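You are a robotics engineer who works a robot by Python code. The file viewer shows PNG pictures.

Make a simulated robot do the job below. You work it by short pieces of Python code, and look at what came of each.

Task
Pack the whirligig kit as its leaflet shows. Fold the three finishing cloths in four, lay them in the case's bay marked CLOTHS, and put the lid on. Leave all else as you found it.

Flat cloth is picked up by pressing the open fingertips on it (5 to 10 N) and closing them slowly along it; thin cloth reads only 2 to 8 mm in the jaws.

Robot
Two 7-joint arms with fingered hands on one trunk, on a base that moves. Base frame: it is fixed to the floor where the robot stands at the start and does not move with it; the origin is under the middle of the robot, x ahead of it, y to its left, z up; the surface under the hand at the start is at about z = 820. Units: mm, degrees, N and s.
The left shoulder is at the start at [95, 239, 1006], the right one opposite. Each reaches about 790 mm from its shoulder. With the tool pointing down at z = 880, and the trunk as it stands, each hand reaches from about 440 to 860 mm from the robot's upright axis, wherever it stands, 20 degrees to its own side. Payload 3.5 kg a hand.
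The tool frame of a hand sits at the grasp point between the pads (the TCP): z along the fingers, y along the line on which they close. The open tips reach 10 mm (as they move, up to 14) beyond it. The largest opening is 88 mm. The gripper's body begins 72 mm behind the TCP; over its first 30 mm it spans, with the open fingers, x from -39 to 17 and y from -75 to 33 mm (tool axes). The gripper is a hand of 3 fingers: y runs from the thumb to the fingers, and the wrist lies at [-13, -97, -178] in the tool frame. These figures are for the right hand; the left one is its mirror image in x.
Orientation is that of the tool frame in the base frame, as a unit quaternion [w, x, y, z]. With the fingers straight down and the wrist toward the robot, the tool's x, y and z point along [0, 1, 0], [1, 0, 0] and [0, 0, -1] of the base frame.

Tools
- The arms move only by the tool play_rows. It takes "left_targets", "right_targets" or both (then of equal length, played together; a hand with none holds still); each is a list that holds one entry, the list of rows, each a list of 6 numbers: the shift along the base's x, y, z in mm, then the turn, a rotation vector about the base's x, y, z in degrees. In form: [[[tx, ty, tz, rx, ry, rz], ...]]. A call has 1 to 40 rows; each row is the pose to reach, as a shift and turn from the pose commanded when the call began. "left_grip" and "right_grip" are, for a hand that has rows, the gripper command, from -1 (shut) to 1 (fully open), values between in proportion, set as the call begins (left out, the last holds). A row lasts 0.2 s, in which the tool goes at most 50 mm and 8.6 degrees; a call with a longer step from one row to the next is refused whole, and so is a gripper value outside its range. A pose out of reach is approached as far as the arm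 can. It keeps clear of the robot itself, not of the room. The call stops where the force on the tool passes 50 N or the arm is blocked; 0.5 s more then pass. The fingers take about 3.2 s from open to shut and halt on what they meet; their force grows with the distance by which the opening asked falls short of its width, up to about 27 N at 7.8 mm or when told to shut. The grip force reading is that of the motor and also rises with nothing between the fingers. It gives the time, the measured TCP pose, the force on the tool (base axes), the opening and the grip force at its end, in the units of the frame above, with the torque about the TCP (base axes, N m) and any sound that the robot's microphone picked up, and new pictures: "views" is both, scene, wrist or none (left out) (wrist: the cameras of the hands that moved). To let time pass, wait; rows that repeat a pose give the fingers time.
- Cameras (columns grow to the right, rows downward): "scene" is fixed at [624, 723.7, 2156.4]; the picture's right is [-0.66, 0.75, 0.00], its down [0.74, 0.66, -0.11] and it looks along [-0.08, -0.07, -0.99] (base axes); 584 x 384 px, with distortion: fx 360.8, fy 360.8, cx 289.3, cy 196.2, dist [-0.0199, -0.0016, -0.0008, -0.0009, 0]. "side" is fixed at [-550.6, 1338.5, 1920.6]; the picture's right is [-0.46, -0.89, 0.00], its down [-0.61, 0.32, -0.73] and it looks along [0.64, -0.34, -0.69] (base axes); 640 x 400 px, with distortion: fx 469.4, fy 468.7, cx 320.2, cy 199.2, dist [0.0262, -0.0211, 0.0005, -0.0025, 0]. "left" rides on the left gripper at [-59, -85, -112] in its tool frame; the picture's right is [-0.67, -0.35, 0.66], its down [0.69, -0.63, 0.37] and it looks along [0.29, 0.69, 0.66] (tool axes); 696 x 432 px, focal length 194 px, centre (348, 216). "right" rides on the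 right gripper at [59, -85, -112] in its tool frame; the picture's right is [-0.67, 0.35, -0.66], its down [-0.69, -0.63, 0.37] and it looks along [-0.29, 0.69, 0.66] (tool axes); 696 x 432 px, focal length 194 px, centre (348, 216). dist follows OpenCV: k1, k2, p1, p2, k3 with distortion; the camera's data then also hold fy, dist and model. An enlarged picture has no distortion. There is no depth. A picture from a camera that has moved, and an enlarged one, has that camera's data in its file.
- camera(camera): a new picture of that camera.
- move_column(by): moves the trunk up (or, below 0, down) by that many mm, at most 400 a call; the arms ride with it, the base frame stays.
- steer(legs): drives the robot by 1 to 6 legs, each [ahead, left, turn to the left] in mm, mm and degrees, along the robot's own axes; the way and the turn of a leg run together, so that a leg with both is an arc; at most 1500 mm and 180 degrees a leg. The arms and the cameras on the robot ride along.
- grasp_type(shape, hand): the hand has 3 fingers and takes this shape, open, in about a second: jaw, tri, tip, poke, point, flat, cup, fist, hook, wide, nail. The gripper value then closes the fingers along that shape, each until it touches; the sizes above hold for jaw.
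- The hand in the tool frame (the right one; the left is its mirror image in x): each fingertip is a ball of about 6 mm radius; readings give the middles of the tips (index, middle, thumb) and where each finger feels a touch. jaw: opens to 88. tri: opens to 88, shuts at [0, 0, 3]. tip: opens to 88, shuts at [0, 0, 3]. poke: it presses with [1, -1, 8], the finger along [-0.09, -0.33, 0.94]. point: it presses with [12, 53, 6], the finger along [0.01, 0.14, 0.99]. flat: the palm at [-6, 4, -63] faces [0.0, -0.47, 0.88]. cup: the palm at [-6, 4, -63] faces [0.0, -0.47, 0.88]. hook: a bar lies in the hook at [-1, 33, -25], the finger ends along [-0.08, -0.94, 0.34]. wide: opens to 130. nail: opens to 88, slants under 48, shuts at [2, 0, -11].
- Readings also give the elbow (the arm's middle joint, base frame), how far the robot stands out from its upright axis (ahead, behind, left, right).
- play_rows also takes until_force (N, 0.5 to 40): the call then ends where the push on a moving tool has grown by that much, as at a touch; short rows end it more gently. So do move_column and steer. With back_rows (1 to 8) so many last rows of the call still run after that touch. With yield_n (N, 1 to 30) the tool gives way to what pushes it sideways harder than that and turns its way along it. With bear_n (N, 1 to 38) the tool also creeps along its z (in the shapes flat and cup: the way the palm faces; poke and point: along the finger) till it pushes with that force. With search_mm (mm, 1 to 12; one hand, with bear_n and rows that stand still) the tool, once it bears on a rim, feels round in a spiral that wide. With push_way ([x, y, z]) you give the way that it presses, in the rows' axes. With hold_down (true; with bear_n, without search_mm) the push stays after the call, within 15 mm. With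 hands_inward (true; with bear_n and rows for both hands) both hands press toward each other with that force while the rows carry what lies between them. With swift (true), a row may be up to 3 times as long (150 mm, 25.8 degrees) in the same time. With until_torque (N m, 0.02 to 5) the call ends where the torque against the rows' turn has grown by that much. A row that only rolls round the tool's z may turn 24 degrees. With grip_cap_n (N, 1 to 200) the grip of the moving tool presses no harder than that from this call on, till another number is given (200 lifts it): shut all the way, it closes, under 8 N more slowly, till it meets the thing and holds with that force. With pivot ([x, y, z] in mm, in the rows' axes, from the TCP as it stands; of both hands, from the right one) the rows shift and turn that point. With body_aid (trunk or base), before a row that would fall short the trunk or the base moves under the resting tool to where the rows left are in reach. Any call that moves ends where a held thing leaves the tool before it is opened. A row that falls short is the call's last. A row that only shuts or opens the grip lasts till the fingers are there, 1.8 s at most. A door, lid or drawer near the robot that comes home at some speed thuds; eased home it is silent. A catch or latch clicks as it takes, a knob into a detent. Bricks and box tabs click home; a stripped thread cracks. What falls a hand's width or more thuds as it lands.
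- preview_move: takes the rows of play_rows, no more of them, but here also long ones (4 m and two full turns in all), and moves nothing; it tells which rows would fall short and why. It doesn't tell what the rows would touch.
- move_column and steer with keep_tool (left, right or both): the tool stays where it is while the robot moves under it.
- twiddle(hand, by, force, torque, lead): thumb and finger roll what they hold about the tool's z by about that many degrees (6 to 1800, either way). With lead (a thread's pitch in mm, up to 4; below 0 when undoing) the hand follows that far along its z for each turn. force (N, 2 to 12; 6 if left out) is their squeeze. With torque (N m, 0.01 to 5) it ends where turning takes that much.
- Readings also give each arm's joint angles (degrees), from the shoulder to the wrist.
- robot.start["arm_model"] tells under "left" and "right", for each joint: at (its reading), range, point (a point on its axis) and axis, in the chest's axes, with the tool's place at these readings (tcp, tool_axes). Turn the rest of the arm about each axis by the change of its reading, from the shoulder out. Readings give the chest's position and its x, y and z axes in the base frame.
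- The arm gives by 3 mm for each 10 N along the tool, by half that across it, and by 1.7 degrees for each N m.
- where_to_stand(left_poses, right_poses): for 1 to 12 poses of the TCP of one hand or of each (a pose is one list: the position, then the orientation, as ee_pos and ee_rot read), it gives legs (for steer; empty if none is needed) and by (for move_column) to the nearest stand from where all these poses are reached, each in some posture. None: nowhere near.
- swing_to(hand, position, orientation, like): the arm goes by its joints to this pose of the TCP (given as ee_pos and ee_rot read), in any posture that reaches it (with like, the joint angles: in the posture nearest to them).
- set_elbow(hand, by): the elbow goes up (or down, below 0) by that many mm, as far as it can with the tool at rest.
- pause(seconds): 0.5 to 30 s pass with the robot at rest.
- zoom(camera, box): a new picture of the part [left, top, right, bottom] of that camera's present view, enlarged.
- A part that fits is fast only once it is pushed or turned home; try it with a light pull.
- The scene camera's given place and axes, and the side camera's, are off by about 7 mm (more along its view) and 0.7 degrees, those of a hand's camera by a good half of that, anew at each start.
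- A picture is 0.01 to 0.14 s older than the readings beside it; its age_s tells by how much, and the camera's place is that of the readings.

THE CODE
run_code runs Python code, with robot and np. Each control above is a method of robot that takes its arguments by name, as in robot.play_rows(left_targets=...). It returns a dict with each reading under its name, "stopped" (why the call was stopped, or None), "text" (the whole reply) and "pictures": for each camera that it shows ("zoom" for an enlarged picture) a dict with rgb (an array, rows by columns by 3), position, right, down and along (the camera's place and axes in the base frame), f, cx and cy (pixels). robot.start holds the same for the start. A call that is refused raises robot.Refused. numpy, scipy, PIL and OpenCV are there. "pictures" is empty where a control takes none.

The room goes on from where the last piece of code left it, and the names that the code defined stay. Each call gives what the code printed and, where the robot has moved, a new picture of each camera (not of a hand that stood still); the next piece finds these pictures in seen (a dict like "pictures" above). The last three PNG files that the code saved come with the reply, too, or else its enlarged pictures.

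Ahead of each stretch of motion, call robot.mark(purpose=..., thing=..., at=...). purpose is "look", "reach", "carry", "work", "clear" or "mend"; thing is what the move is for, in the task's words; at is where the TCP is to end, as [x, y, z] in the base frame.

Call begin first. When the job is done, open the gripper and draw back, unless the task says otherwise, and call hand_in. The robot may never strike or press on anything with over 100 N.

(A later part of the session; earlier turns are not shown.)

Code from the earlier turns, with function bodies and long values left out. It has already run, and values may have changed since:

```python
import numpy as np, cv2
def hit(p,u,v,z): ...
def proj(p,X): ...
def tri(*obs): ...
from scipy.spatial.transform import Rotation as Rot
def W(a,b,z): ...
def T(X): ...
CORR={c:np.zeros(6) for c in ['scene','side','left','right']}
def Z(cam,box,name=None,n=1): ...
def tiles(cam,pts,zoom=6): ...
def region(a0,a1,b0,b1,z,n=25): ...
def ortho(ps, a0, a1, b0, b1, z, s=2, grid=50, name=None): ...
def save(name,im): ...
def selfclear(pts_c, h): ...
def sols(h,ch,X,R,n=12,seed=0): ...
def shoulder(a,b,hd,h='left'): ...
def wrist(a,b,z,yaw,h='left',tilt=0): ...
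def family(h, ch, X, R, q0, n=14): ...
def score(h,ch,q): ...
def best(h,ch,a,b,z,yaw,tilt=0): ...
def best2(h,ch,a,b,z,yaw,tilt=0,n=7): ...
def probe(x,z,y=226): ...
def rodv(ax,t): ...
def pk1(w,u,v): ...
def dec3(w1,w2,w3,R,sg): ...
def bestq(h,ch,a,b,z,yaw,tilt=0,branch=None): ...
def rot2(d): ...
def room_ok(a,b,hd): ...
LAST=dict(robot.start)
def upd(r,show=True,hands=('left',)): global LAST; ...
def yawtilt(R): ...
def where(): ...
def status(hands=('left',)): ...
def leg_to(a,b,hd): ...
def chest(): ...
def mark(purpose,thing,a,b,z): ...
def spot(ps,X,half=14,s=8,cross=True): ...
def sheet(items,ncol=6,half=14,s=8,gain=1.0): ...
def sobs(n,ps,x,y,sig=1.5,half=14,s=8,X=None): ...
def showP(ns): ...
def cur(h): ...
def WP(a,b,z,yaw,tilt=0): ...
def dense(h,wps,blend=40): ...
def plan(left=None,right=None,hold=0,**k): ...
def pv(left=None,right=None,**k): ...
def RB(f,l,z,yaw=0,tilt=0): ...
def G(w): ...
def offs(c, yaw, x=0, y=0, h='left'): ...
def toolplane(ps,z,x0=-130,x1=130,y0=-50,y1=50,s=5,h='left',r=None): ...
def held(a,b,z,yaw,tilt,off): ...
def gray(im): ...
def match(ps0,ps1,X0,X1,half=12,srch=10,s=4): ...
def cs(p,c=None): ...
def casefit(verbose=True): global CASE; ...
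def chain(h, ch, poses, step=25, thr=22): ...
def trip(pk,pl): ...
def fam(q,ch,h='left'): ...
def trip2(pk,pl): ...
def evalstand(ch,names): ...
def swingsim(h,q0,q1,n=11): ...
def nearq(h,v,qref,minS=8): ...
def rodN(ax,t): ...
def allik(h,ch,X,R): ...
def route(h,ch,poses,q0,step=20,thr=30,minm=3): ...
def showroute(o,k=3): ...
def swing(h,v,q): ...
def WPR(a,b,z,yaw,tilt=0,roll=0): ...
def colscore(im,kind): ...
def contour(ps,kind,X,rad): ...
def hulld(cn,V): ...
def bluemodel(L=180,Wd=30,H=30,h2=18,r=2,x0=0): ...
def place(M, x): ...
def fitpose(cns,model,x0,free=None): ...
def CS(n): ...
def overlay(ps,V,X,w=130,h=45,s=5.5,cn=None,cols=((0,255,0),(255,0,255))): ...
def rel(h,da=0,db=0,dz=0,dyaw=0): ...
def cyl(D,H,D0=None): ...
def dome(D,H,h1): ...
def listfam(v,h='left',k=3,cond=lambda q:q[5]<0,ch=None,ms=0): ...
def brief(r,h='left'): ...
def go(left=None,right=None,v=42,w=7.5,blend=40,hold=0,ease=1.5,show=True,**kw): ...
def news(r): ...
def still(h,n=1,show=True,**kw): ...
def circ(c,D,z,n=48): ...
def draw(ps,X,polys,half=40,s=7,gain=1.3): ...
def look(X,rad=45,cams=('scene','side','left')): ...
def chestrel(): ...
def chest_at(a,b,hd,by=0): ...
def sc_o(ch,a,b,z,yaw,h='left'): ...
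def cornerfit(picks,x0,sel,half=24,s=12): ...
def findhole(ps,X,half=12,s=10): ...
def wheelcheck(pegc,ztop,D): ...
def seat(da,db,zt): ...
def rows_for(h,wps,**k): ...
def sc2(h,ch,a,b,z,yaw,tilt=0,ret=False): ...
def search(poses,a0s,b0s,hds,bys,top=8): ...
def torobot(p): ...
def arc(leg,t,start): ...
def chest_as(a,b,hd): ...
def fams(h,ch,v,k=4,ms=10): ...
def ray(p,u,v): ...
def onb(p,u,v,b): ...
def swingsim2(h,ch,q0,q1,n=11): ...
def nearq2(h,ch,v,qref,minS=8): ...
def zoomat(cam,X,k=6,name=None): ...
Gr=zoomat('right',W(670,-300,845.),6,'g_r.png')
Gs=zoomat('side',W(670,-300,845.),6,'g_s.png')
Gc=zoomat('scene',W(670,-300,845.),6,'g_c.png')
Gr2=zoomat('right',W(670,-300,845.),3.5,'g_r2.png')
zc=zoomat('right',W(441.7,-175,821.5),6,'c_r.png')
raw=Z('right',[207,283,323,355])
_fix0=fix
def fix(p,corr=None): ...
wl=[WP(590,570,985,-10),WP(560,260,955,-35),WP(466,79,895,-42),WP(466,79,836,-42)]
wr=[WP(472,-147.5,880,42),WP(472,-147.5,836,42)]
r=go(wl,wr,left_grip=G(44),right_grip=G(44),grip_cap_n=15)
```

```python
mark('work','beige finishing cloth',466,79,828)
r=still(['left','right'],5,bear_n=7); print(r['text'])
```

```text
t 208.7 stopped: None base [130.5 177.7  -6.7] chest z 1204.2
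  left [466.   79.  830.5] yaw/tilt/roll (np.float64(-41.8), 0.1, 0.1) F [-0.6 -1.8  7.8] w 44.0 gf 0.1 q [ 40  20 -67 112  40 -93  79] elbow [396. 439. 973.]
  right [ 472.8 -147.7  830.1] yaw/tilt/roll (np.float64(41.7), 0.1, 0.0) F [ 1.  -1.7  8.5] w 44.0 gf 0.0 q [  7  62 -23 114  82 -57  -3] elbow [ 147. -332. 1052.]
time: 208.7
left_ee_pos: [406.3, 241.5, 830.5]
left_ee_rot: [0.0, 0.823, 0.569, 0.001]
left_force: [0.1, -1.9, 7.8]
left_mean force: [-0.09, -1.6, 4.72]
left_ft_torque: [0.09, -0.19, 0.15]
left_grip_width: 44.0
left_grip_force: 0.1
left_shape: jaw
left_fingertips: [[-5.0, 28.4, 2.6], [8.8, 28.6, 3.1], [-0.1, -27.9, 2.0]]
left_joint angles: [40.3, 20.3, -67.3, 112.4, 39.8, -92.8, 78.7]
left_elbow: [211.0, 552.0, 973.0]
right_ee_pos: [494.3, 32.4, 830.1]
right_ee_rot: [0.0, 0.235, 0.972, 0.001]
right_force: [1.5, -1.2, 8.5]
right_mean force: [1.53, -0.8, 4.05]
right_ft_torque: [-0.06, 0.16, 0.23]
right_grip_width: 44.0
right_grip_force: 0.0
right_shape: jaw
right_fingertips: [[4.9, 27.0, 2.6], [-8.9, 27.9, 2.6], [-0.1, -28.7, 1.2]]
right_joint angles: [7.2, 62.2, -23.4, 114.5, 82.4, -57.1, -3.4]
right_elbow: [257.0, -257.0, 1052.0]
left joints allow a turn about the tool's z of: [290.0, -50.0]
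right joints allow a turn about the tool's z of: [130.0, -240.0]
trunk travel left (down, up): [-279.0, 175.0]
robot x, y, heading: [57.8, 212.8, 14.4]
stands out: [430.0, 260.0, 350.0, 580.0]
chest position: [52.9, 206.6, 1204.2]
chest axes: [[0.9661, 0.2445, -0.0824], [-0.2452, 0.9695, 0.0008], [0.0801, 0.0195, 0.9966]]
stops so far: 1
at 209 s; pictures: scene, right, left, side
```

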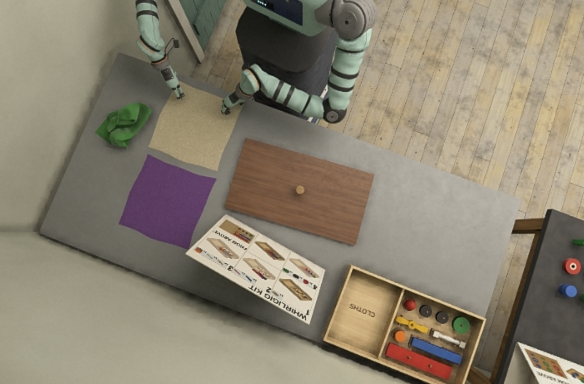

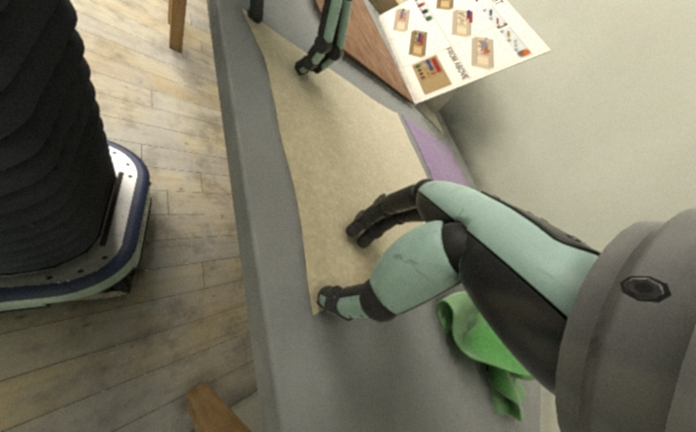

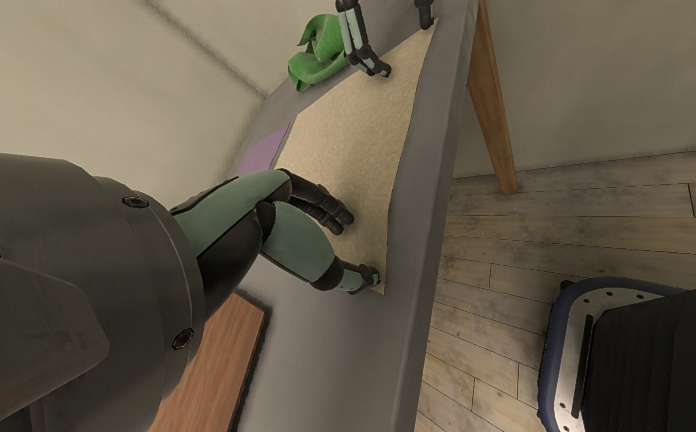

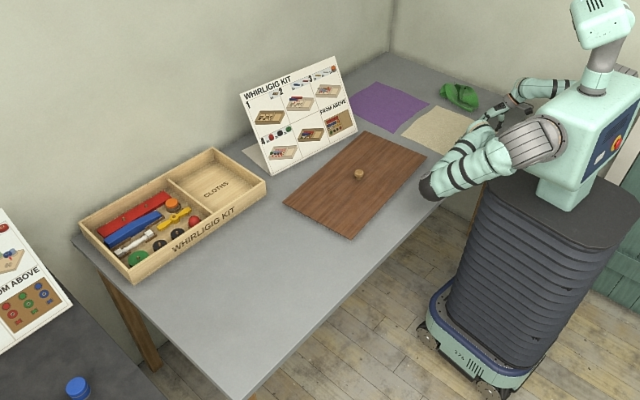

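```python
def shiftrows(da,db,dz=0,n=7,hold=4):
    d=W(da,db,float(dz)); return [[[float(x) for x in d*min(1,(i+1)/n)]+[0,0,0] for i in range(n+hold)]]
mark('work','beige finishing cloth',466,65,830)
r=robot.play_rows(left_targets=shiftrows(0,-14),right_targets=shiftrows(0,14),left_grip=-1,right_grip=-1,bear_n=7,grip_cap_n=15); upd(r,True,['left','right']); news(r)
print(r['left_fingertips'],r['right_fingertips'])
def tipview(h,k=3,name=None):
    X,R=cur(h); return zoomat(h,X,k,name)
a_=tipview('left',3.5); b_=tipview('right',3.5); save('tips.png',np.vstack([a_['rgb'],b_['rgb']]))
ortho(tiles('scene',region(410,760,-200,140,821),4),410,760,-200,140,821.5,s=2,grid=50,name='o.png');
```

```text
t 211.4 stopped: None base [130.5 177.7  -6.7] chest z 1204.2
  left [465.6  65.3 830.7] yaw/tilt/roll (np.float64(-41.8), 0.1, 0.1) F [-2.  -0.3  5.4] w 0.0 gf 15.5 q [ 41  18 -67 110  40 -93  79] elbow [396. 425. 972.]
  right [ 472.5 -133.2  831.1] yaw/tilt/roll (np.float64(41.8), 0.1, 0.0) F [ 0.5 -0.5  9.2] w 0.0 gf 14.7 q [  8  61 -24 116  80 -58   0] elbow [ 151. -328. 1047.]
[[-4.8, 3.2, 3.7], [9.8, -3.4, 0.8], [1.5, -7.4, 3.1]] [[4.6, 1.3, 2.2], [-9.4, 2.0, 4.1], [-1.0, -10.0, 3.2]]
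at 212 s; pictures: scene, right, left, side, tips.png, o.png
```

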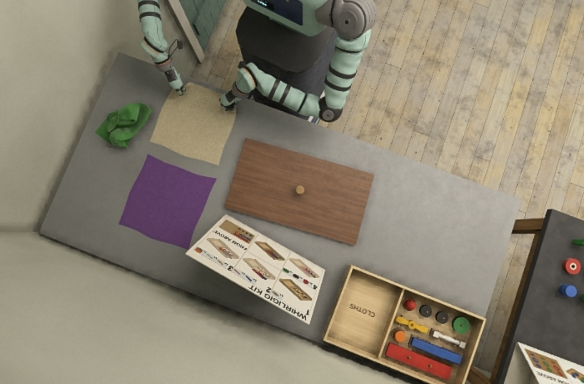

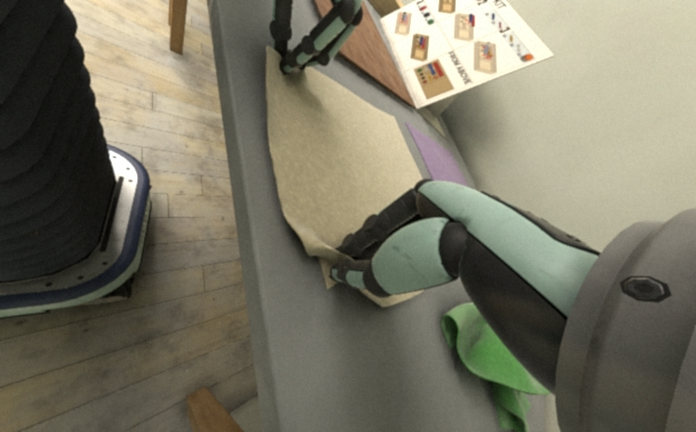

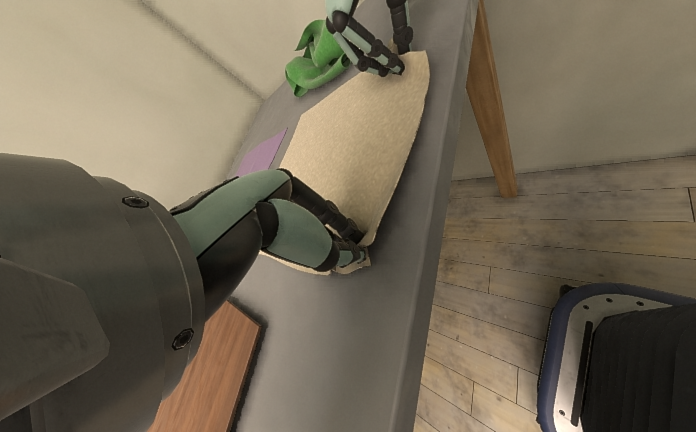

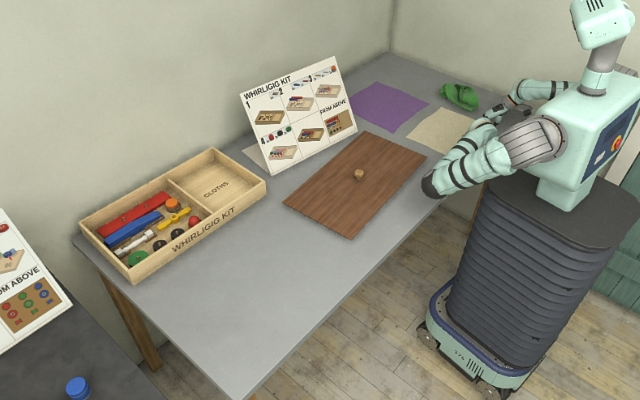

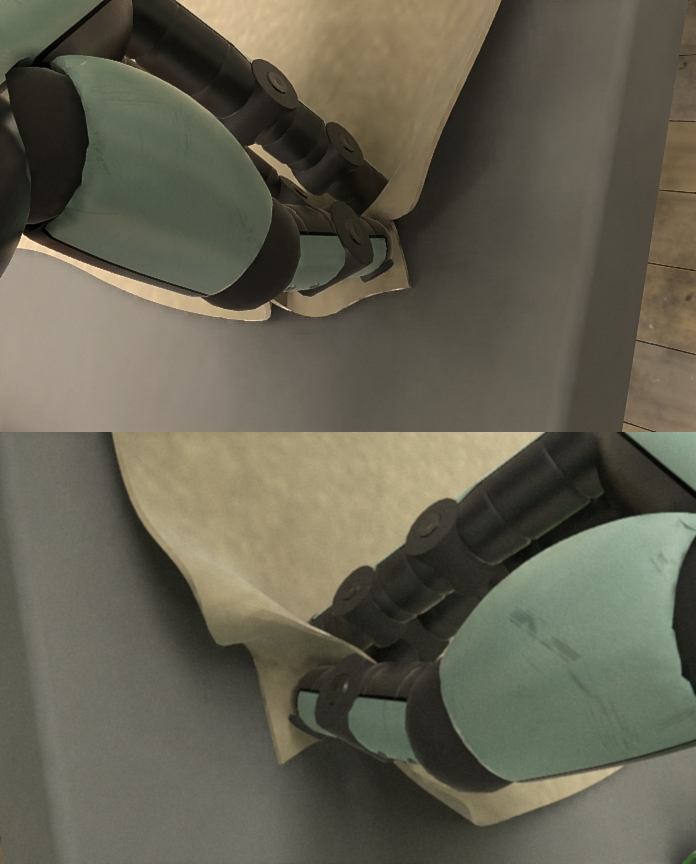

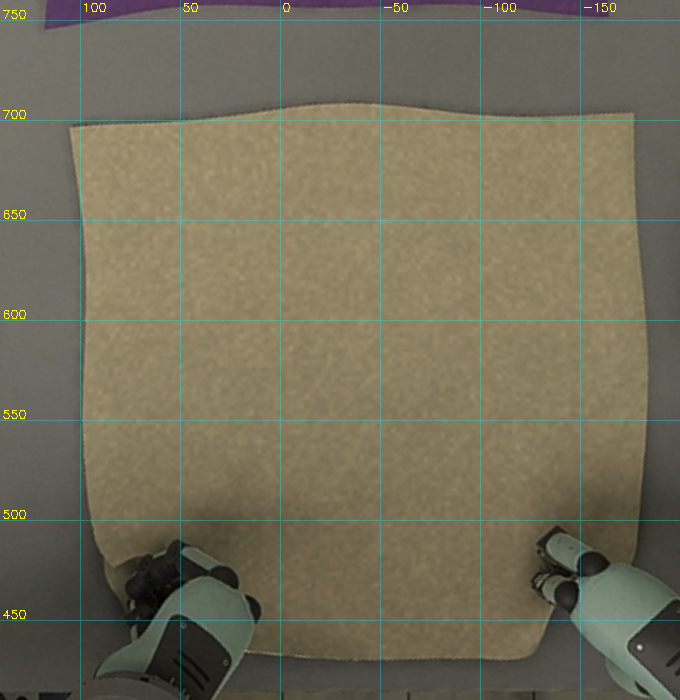

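```python
mark('work','beige finishing cloth',646,63,846)
wl=[WP(482,64.5,875,-39),WP(556,63.5,928,-28)]
wr=[WP(489,-133,875,39),WP(563,-133.5,928,28)]
r=go(wl,wr,v=24,blend=30)
print(r['left_fingertips'],r['right_fingertips'])
zoomat('side',W(560,-30,870.),4,'s.png');
ortho(tiles('scene',region(410,760,-200,140,821),4),410,760,-200,140,821.5,s=2,grid=50,name='o.png');
```

```text
t 213.7 stopped: None base [130.5 177.7  -6.7] chest z 1203.6
  left [556.   63.1 925.1] yaw/tilt/roll (np.float64(-28.3), 0.1, -0.1) F [ 0.  -1.9 -1.1] w 0.0 gf 15.7 q [  51   14  -52  106   55 -111   87] elbow [ 434.  390. 1008.]
  right [ 563.4 -134.7  924.5] yaw/tilt/roll (np.float64(28.0), 0.0, 0.3) F [-1.5 -0.5 -0.4] w 0.0 gf 14.5 q [ 28  62 -26 113  82 -72  27] elbow [ 232. -330. 1076.]
[[-4.8, 3.2, 3.7], [9.5, -2.7, 1.3], [2.2, -7.4, 3.0]] [[5.9, 0.2, 2.9], [-7.9, 2.3, 3.8], [0.1, -9.1, 2.7]]
at 214 s; pictures: scene, right, left, side, s.png, o.png
```

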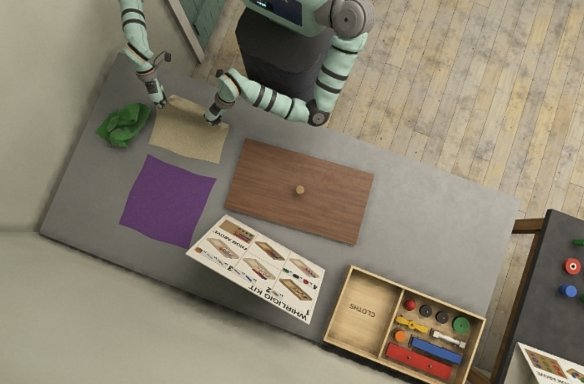

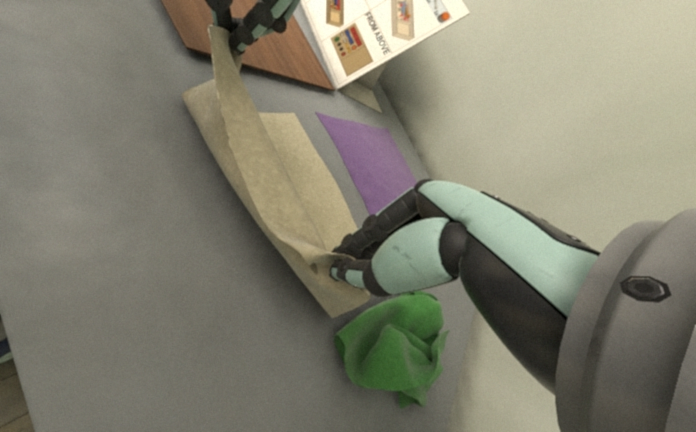

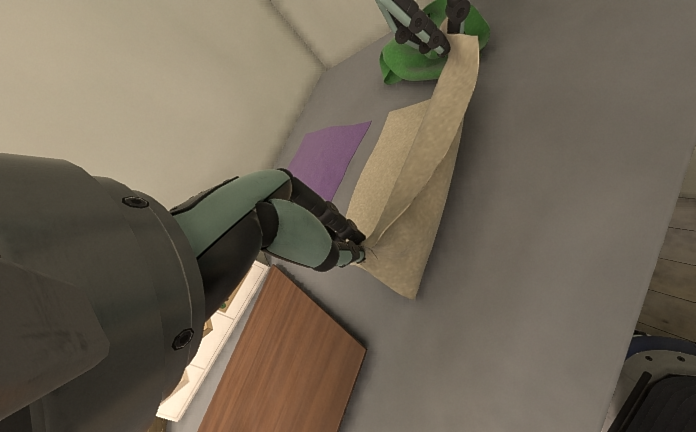

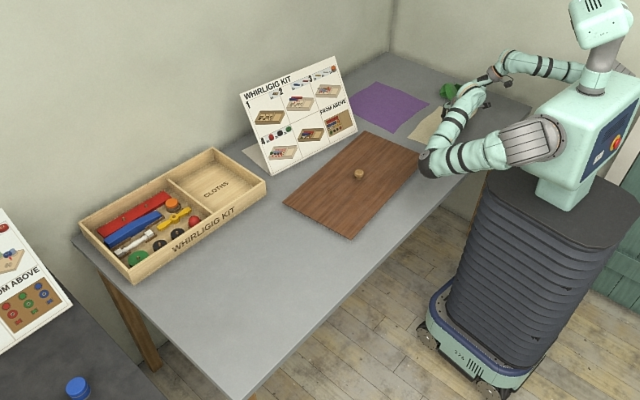

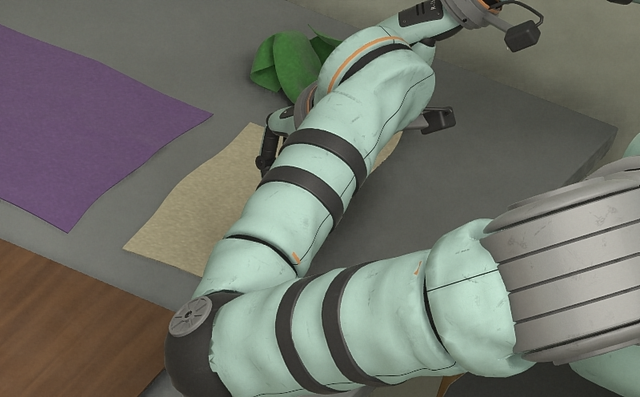

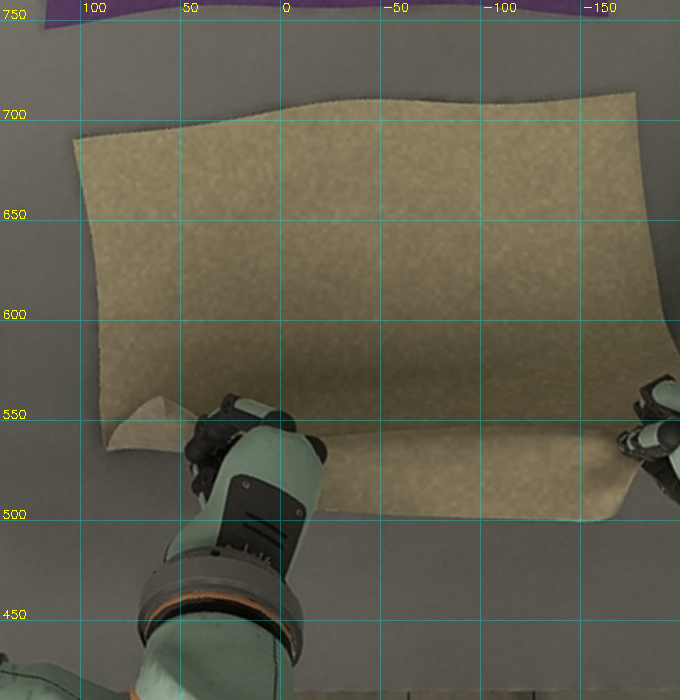

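```python
mark('work','beige finishing cloth',644,57,846)
wl=[WP(612,59,888,-17),WP(644,57.5,846,-10)]
wr=[WP(625,-138,888,22),WP(660,-140,846,19)]
pv(wl,wr,v=22,blend=30)
r=go(wl,wr,v=22,blend=30)
a_=tipview('left',2); b_=tipview('right',2); save('tips.png',np.vstack([a_['rgb'],b_['rgb']]))
ortho(tiles('scene',region(500,760,-200,140,821),4),500,760,-200,140,821.5,s=2.5,grid=50,name='o.png');
```

```text
8 rows: every row is in reach
t 216.2 stopped: None base [130.5 177.7  -6.7] chest z 1203.9
  left [644.7  57.2 846.3] yaw/tilt/roll (np.float64(-9.8), -0.3, 0.0) F [-1.4 -0.4 -0.8] w 0.0 gf 15.0 q [ 54   7 -53  76  39 -94  90] elbow [ 435.  351. 1015.]
  right [ 659.9 -139.7  845.3] yaw/tilt/roll (np.float64(19.2), -0.2, -0.2) F [-0.5 -1.2  1.1] w 0.0 gf 15.2 q [ 37  44 -32  85  69 -65  21] elbow [ 296. -266. 1031.]
at 216 s; pictures: scene, right, left, side, tips.png, o.png
```

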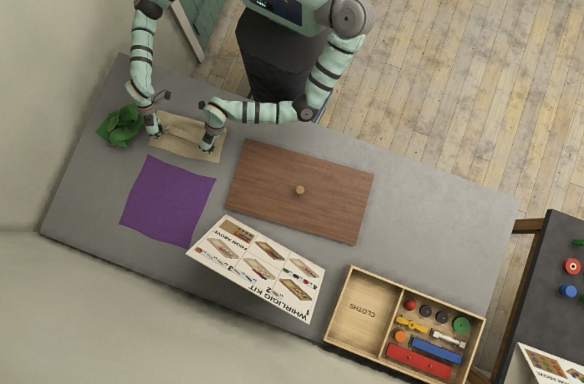

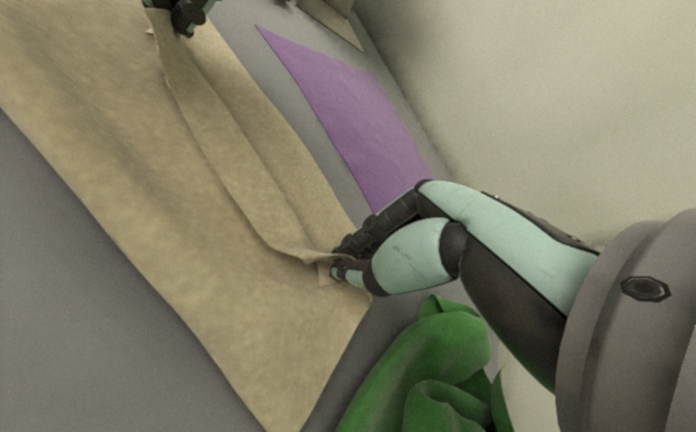

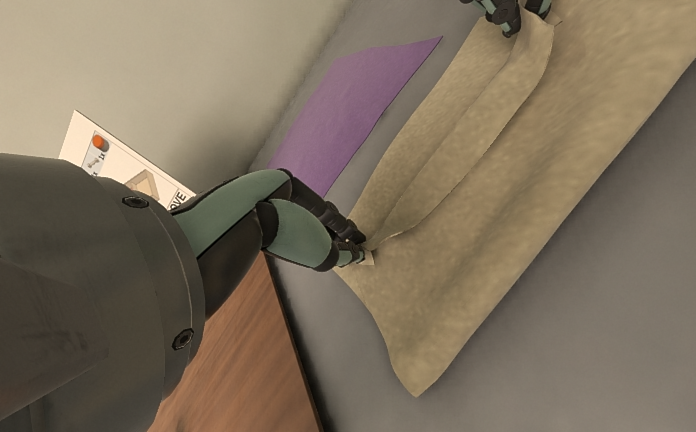

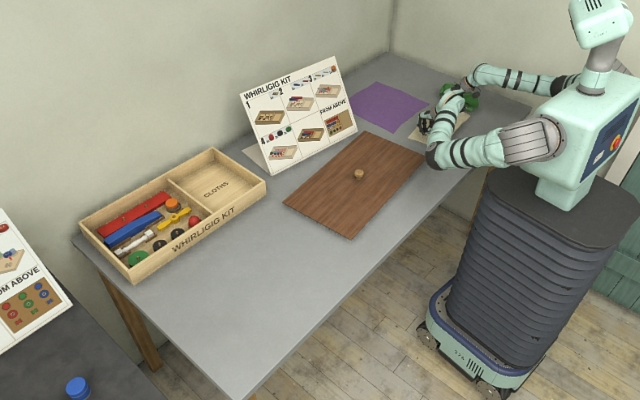

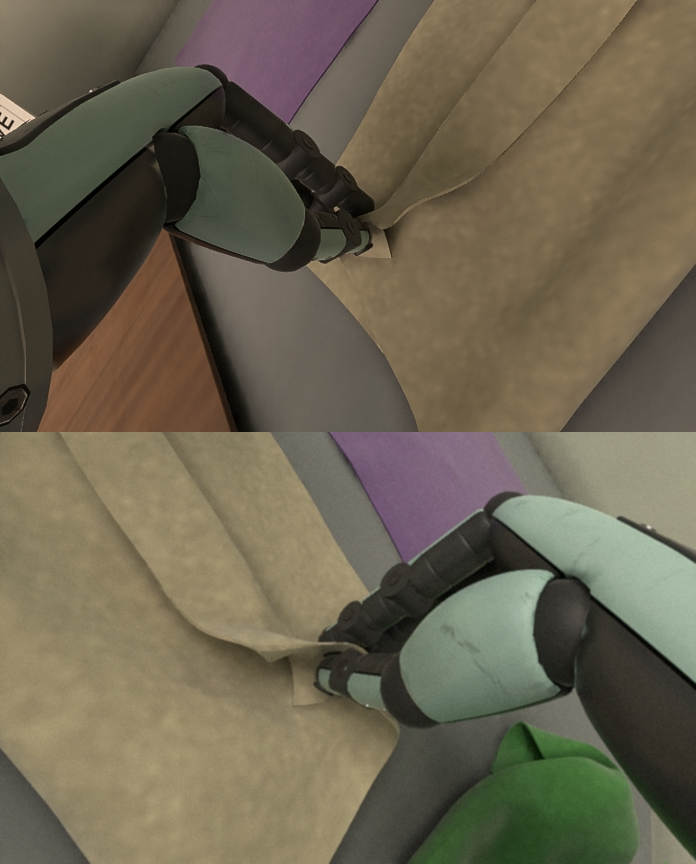

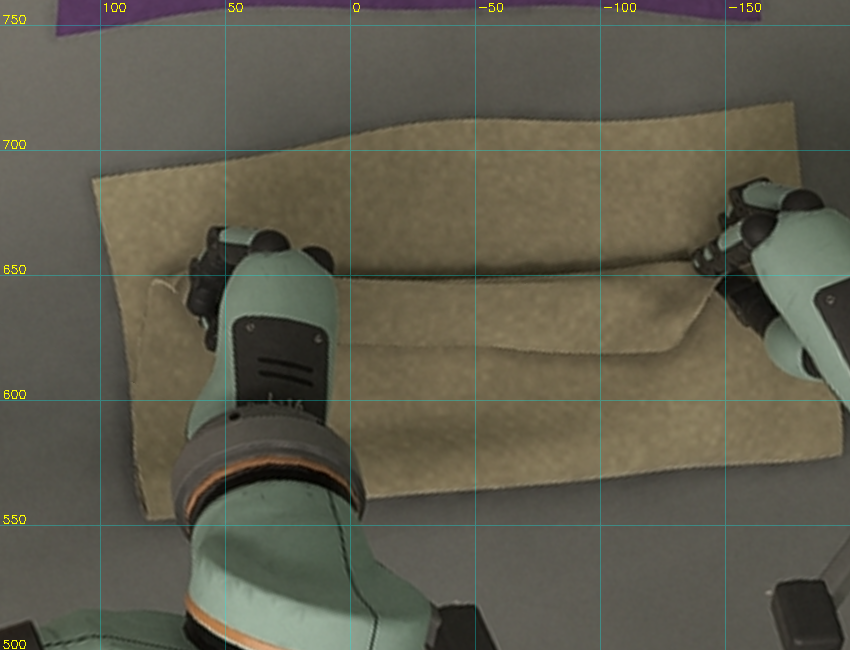

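```python
mark('clear','beige finishing cloth',644,57,846)
r=still(['left','right'],8,left_grip=G(44),right_grip=G(44))
a_=tipview('left',2); b_=tipview('right',2); save('tips.png',np.vstack([a_['rgb'],b_['rgb']]))
ortho(tiles('scene',region(500,760,-200,140,821),4),500,760,-220,140,821.5,s=2.5,grid=50,name='o.png');
```

```text
t 218.8 stopped: None base [130.5 177.7  -6.7] chest z 1203.9
  left [644.8  57.3 846.1] yaw/tilt/roll (np.float64(-9.9), -0.3, 0.0) F [-1.4 -0.3 -0.8] w 44.0 gf 0.1 q [ 54   7 -53  76  39 -94  90] elbow [ 435.  351. 1015.]
  right [ 660.3 -139.8  845.4] yaw/tilt/roll (np.float64(19.2), -0.2, -0.2) F [-0.5 -1.3  1.1] w 44.0 gf 0.1 q [ 37  44 -32  85  69 -65  21] elbow [ 296. -266. 1031.]
at 219 s; pictures: scene, right, left, side, tips.png, o.png
```

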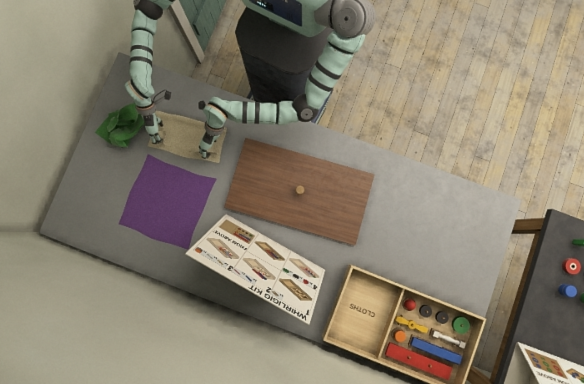

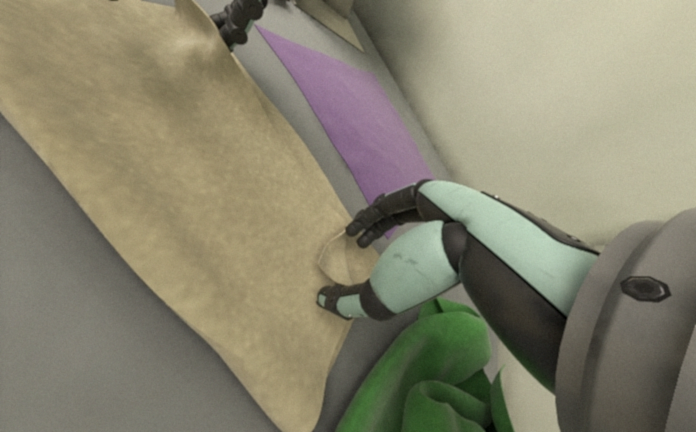

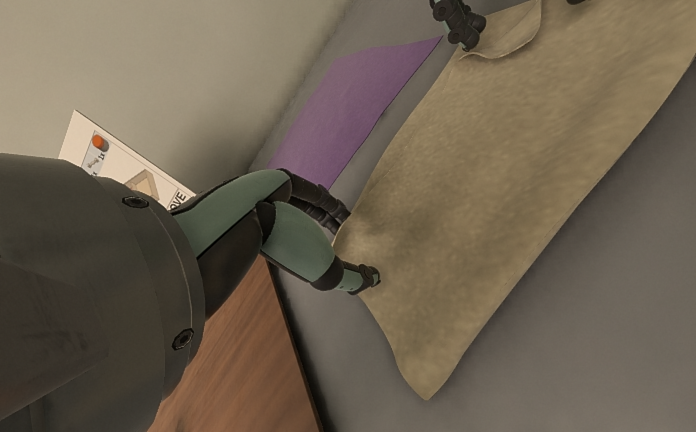

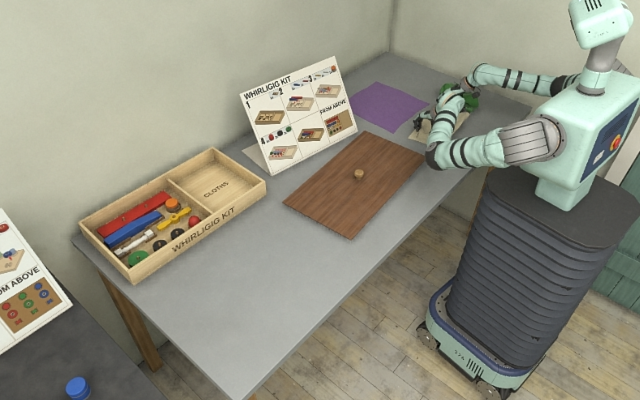

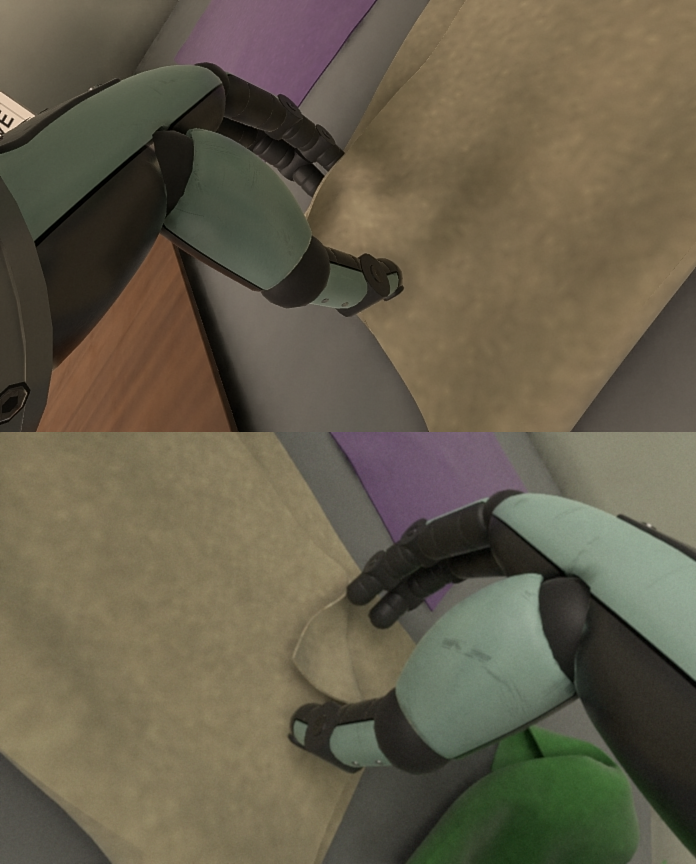

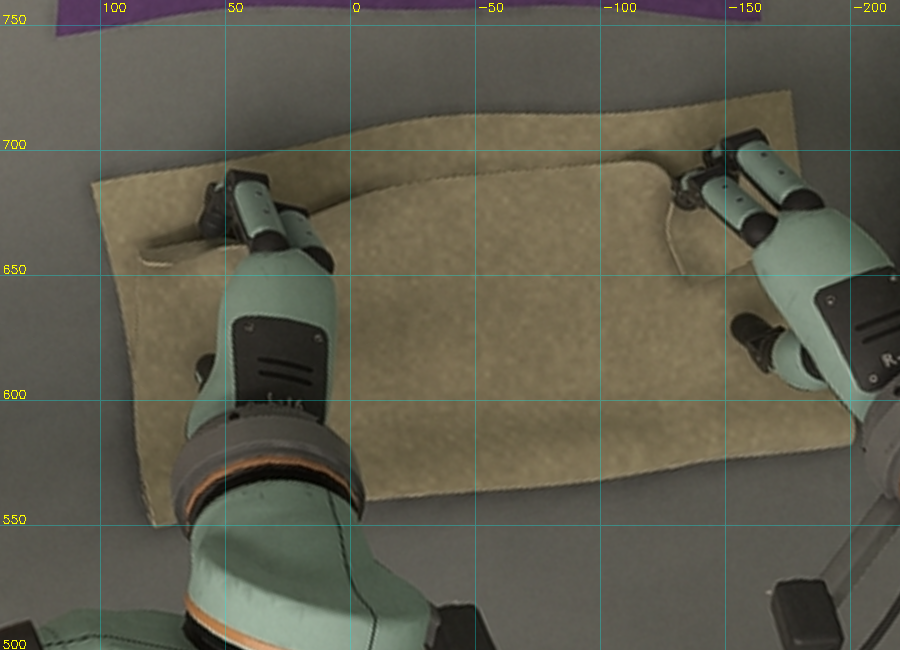

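```python
a_=zoomat('left',W(670,-140,835.),6); b_=zoomat('right',W(668,-140,835.),5); c_=zoomat('scene',W(668,-140,835.),9)
save('t1.png',a_['rgb']); save('t2.png',b_['rgb']); save('t3.png',c_['rgb'])
```

```text
at 219 s; pictures: t1.png, t2.png, t3.png
```

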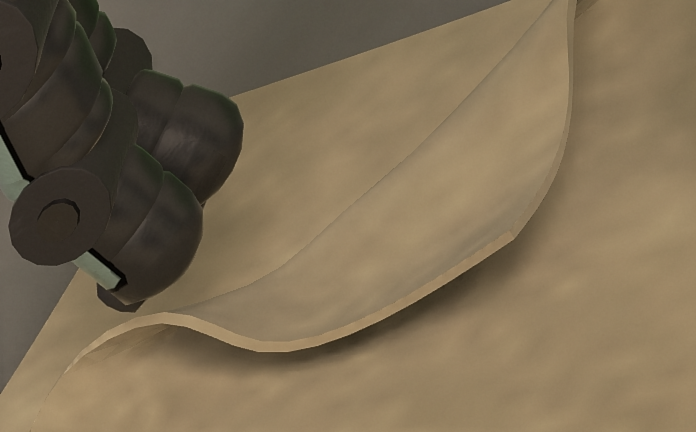

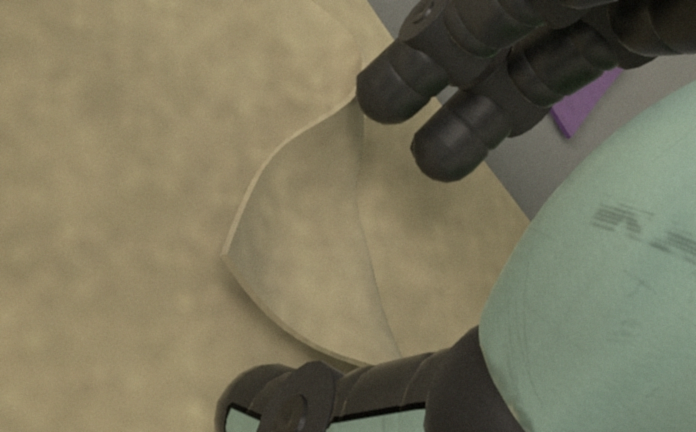

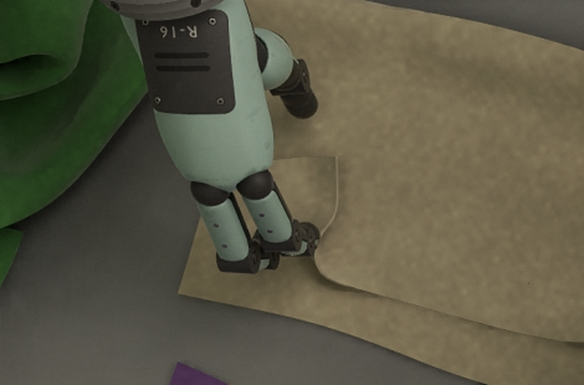

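```python
X=tri((a_,514,237),(b_,223,253),(c_,336,156)); print(T(X[0]),X[1])
for nm,uv in [('fold near finger',(316,257))]: print(nm,T(hit(c_,*uv,828)))
print(T(hit(b_,398,352,828)),T(hit(b_,357,200,828)),T(hit(b_,357,100,828)))
def tips(h):
    X,R=cur(h); return T(X+R.apply(LAST[h+'_fingertips']))
print(tips('right'),tips('left'))
```

```text
[ 646.8 -132.   831.3] [0.3, 0.7, 0.5]
fold near finger [ 689.6 -123.8  828. ]
[ 668.4 -164.9  828. ] [ 678.2 -141.1  828. ] [ 690.9 -127.2  828. ]
[[ 685.1 -126.3  842.2]
 [ 689.7 -140.   841.5]
 [ 632.5 -148.8  841.8]] [[672.   47.6 842.3]
 [674.3  61.6 843.4]
 [616.3  61.6 844.6]]
at 219 s; pictures: none, as the robot has not moved
```

```python
ch=chest(); a0,b0,h0=where()
def chest_by(by,a=None,b=None,hd=None):
    a_,b_,h_=where()
    a=a_ if a is None else a; b=b_ if b is None else b; hd=h_ if hd is None else hd
    tb=175-LAST['trunk travel left (down, up)'][1]+180   # present height above the start
    p1,R1=chest_at(a,b,hd,tb+by); p0,R0=chest_at(a_,b_,h_,tb); cp,cR=chest()
    Rz=Rot.from_euler('z',hd-h_,degrees=True).as_matrix()
    return p1+Rz@(cp-p0),R1@R0.T@cR
for by in (0,-30,-60):
    c=chest_by(by); print(by,T(c[0]).round())
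    print('  R',[(y,round(bestq('right',c,651,-160,829,y)[0])) for y in(80,85,90,97)],[(y,round(bestq('right',c,625,55,846,y)[0])) for y in(85,97)])
    print('  L',[(y,b,round(bestq('left',c,634,b,829,y)[0])) for y in(-83,-90) for b in(-25,-10)],round(bestq('left',c,585,25,829,7)[0]))
```

```text
0 [ 127.  173. 1204.]
  R [(80, 30), (85, 21), (90, 12), (97, -12)] [(85, 61), (97, 57)]
  L [(-83, -25, 21), (-83, -10, 30), (-90, -25, 7), (-90, -10, 20)] 28
-30 [ 143.  171. 1173.]
  R [(80, 51), (85, 46), (90, 40), (97, 31)] [(85, 61), (97, 63)]
  L [(-83, -25, 34), (-83, -10, 38), (-90, -25, 32), (-90, -10, 36)] 30
-60 [ 158.  169. 1142.]
  R [(80, 68), (85, 63), (90, 58), (97, 52)] [(85, 55), (97, 68)]
  L [(-83, -25, 40), (-83, -10, 43), (-90, -25, 39), (-90, -10, 42)] 30
at 219 s; pictures: none, as the robot has not moved
```

```python
mark('reach','beige finishing cloth',652,-160,868)
wl=[WP(652,62,875,-12),WP(620,150,920,-40),WP(600,225,925,-65)]
wr=[WP(668,-146,860,22),WP(660,-158,882,55),WP(652,-160,870,85)]
pv(wl,wr,v=30)
r=go(wl,wr,v=30)
ortho(tiles('scene',region(520,760,-220,140,821),6),520,760,-240,140,822.5,s=2.5,grid=50,name='o.png')
save('tips.png',tipview('right',1.6)['rgb'])
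```

```text
11 rows: every row is in reach
t 222.1 stopped: None base [130.5 177.7  -6.7] chest z 1203.6
  left [599.9 225.7 924.6] yaw/tilt/roll (np.float64(-65.2), 0.4, -0.2) F [ 1.2 -0.4 -3. ] w 43.7 gf 0.0 q [ 45  48 -43 110  85 -74  20] elbow [ 420.  565. 1064.]
  right [ 651.7 -160.7  870.2] yaw/tilt/roll (np.float64(84.9), -0.0, -0.1) F [-0.2  0.7  0.5] w 44.0 gf 0.3 q [  54   39  -30   49  122 -103  -55] elbow [ 367. -235. 1076.]
at 222 s; pictures: scene, right, left, side, o.png, tips.png
```

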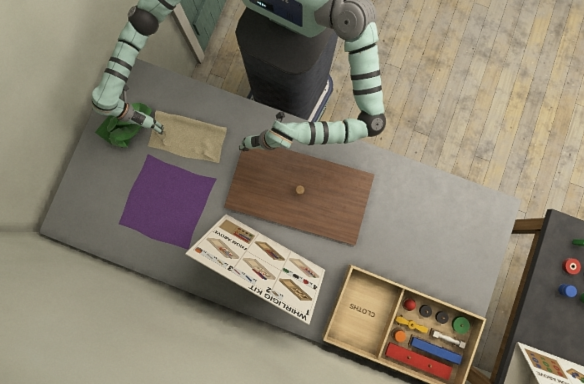

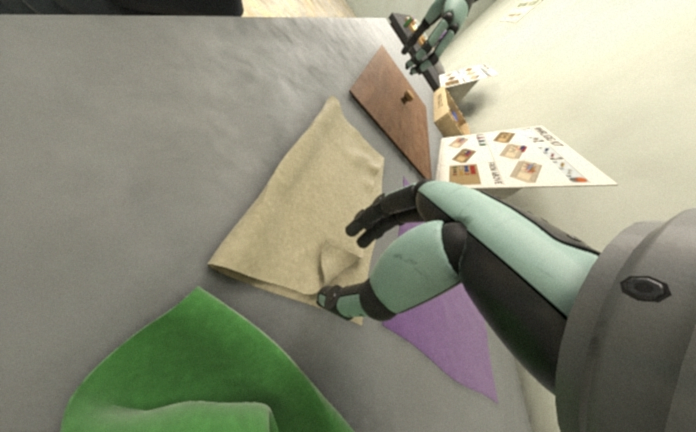

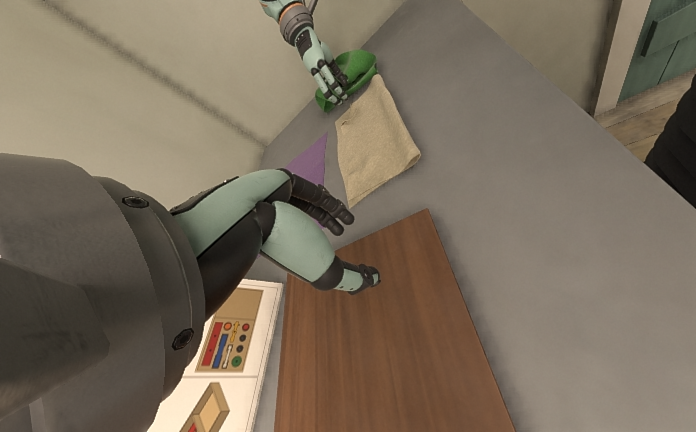

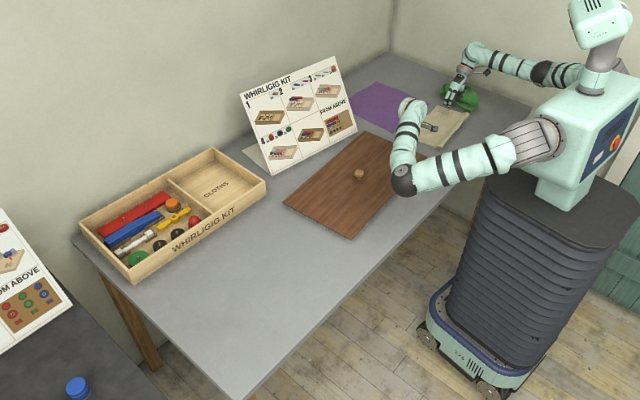

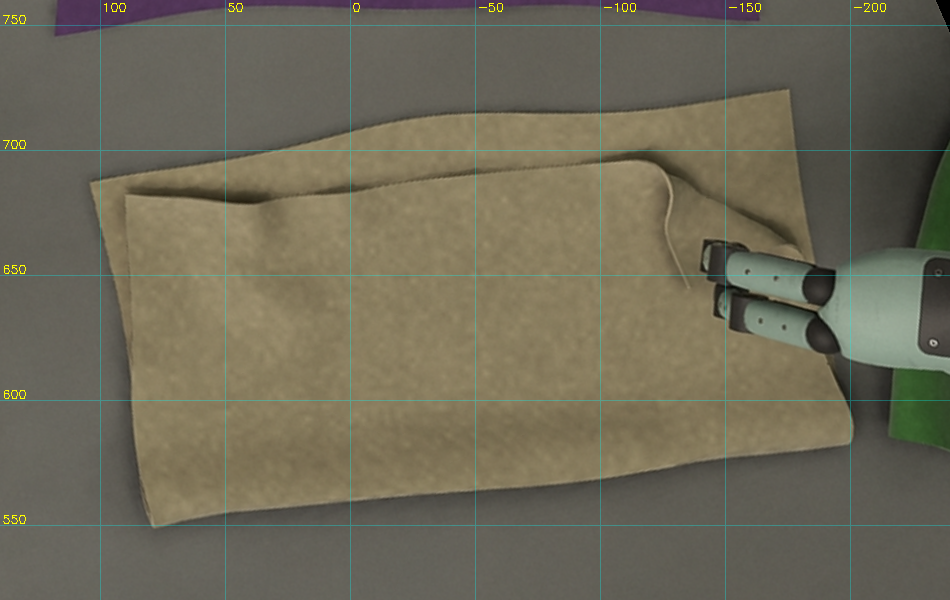

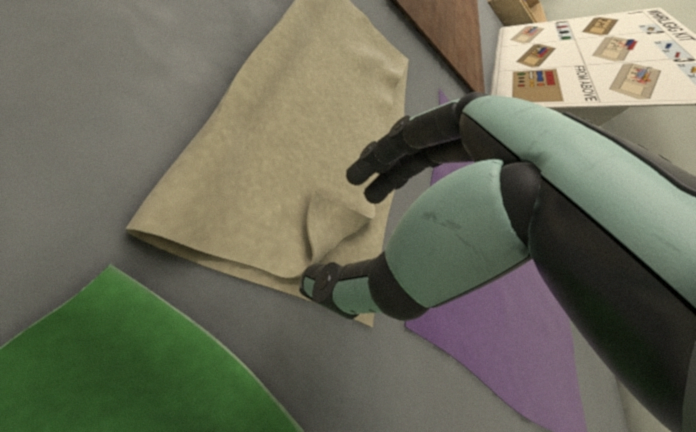

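```python
TH_=np.array([-0.2,-28.5,1.6])
wr=[held(631,-124,852,62,8,TH_),held(634,-124,831.5,58,10,TH_),held(660,-139,831.5,56,10,TH_),held(692,-157,832.5,55,10,TH_),held(704,-164,846,57,8,TH_),WP(680,-150,872,70),WP(652,-158,866,85)]
pv(None,wr,v=16,blend=8)
mark('mend','beige finishing cloth',652,-158,866)
r=go(None,wr,v=16,blend=8)
ortho(tiles('scene',region(520,760,-220,140,821),6),520,760,-240,140,822.5,s=2.5,grid=50,name='o.png')
save('tips.png',tipview('right',1.6)['rgb'])
```

```text
17 rows: every row is in reach
t 226.0 stopped: None base [130.5 177.7  -6.7] chest z 1203.6
  right [ 651.9 -157.8  866. ] yaw/tilt/roll (np.float64(84.9), 0.1, 0.1) F [-0.4 -0.5 -0.4] w 44.2 gf 0.0 q [  53   38  -27   48  120 -105  -54] elbow [ 368. -229. 1071.]
at 226 s; pictures: scene, right, side, o.png, tips.png
```

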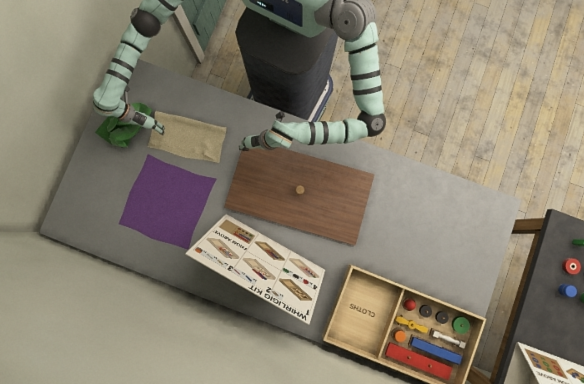

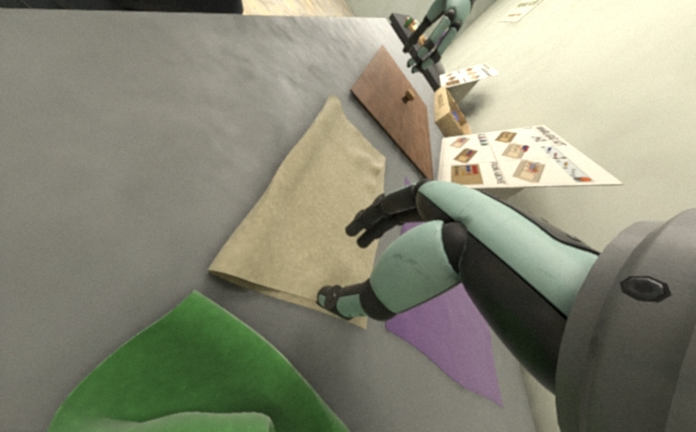

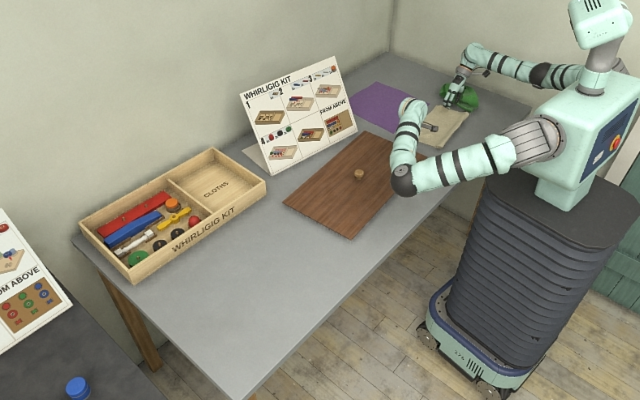

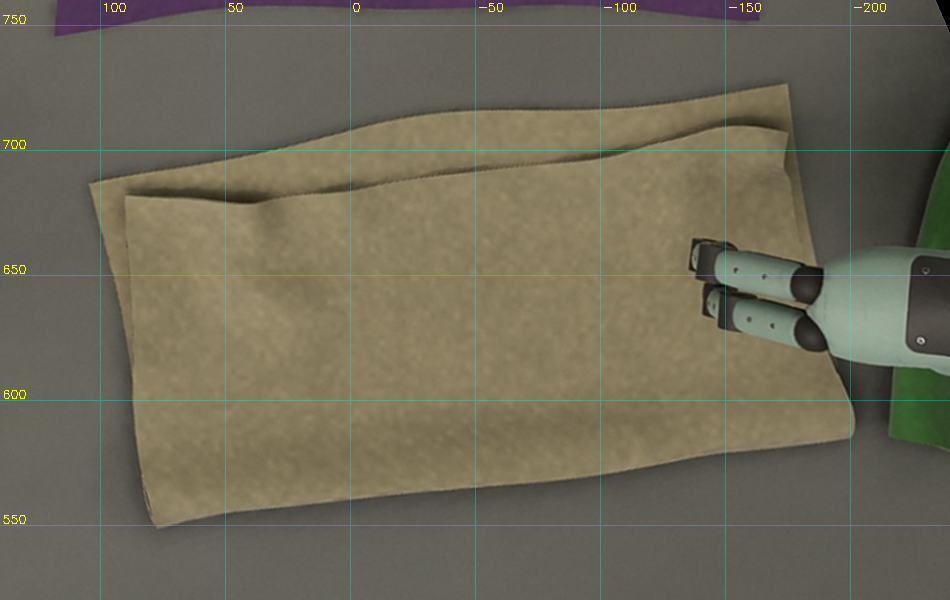

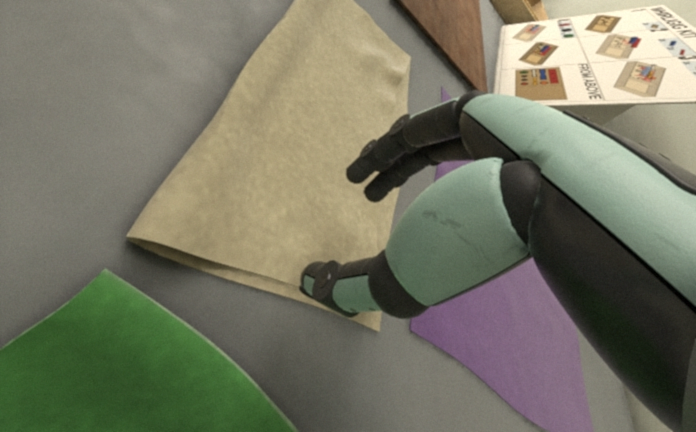

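```python
pz=tiles('right',region(600,700,-210,-150,822),3)
ortho(pz,590,710,-220,-140,822.5,s=5,grid=10,name='o.png');
```

```text
at 226 s; pictures: o.png
```

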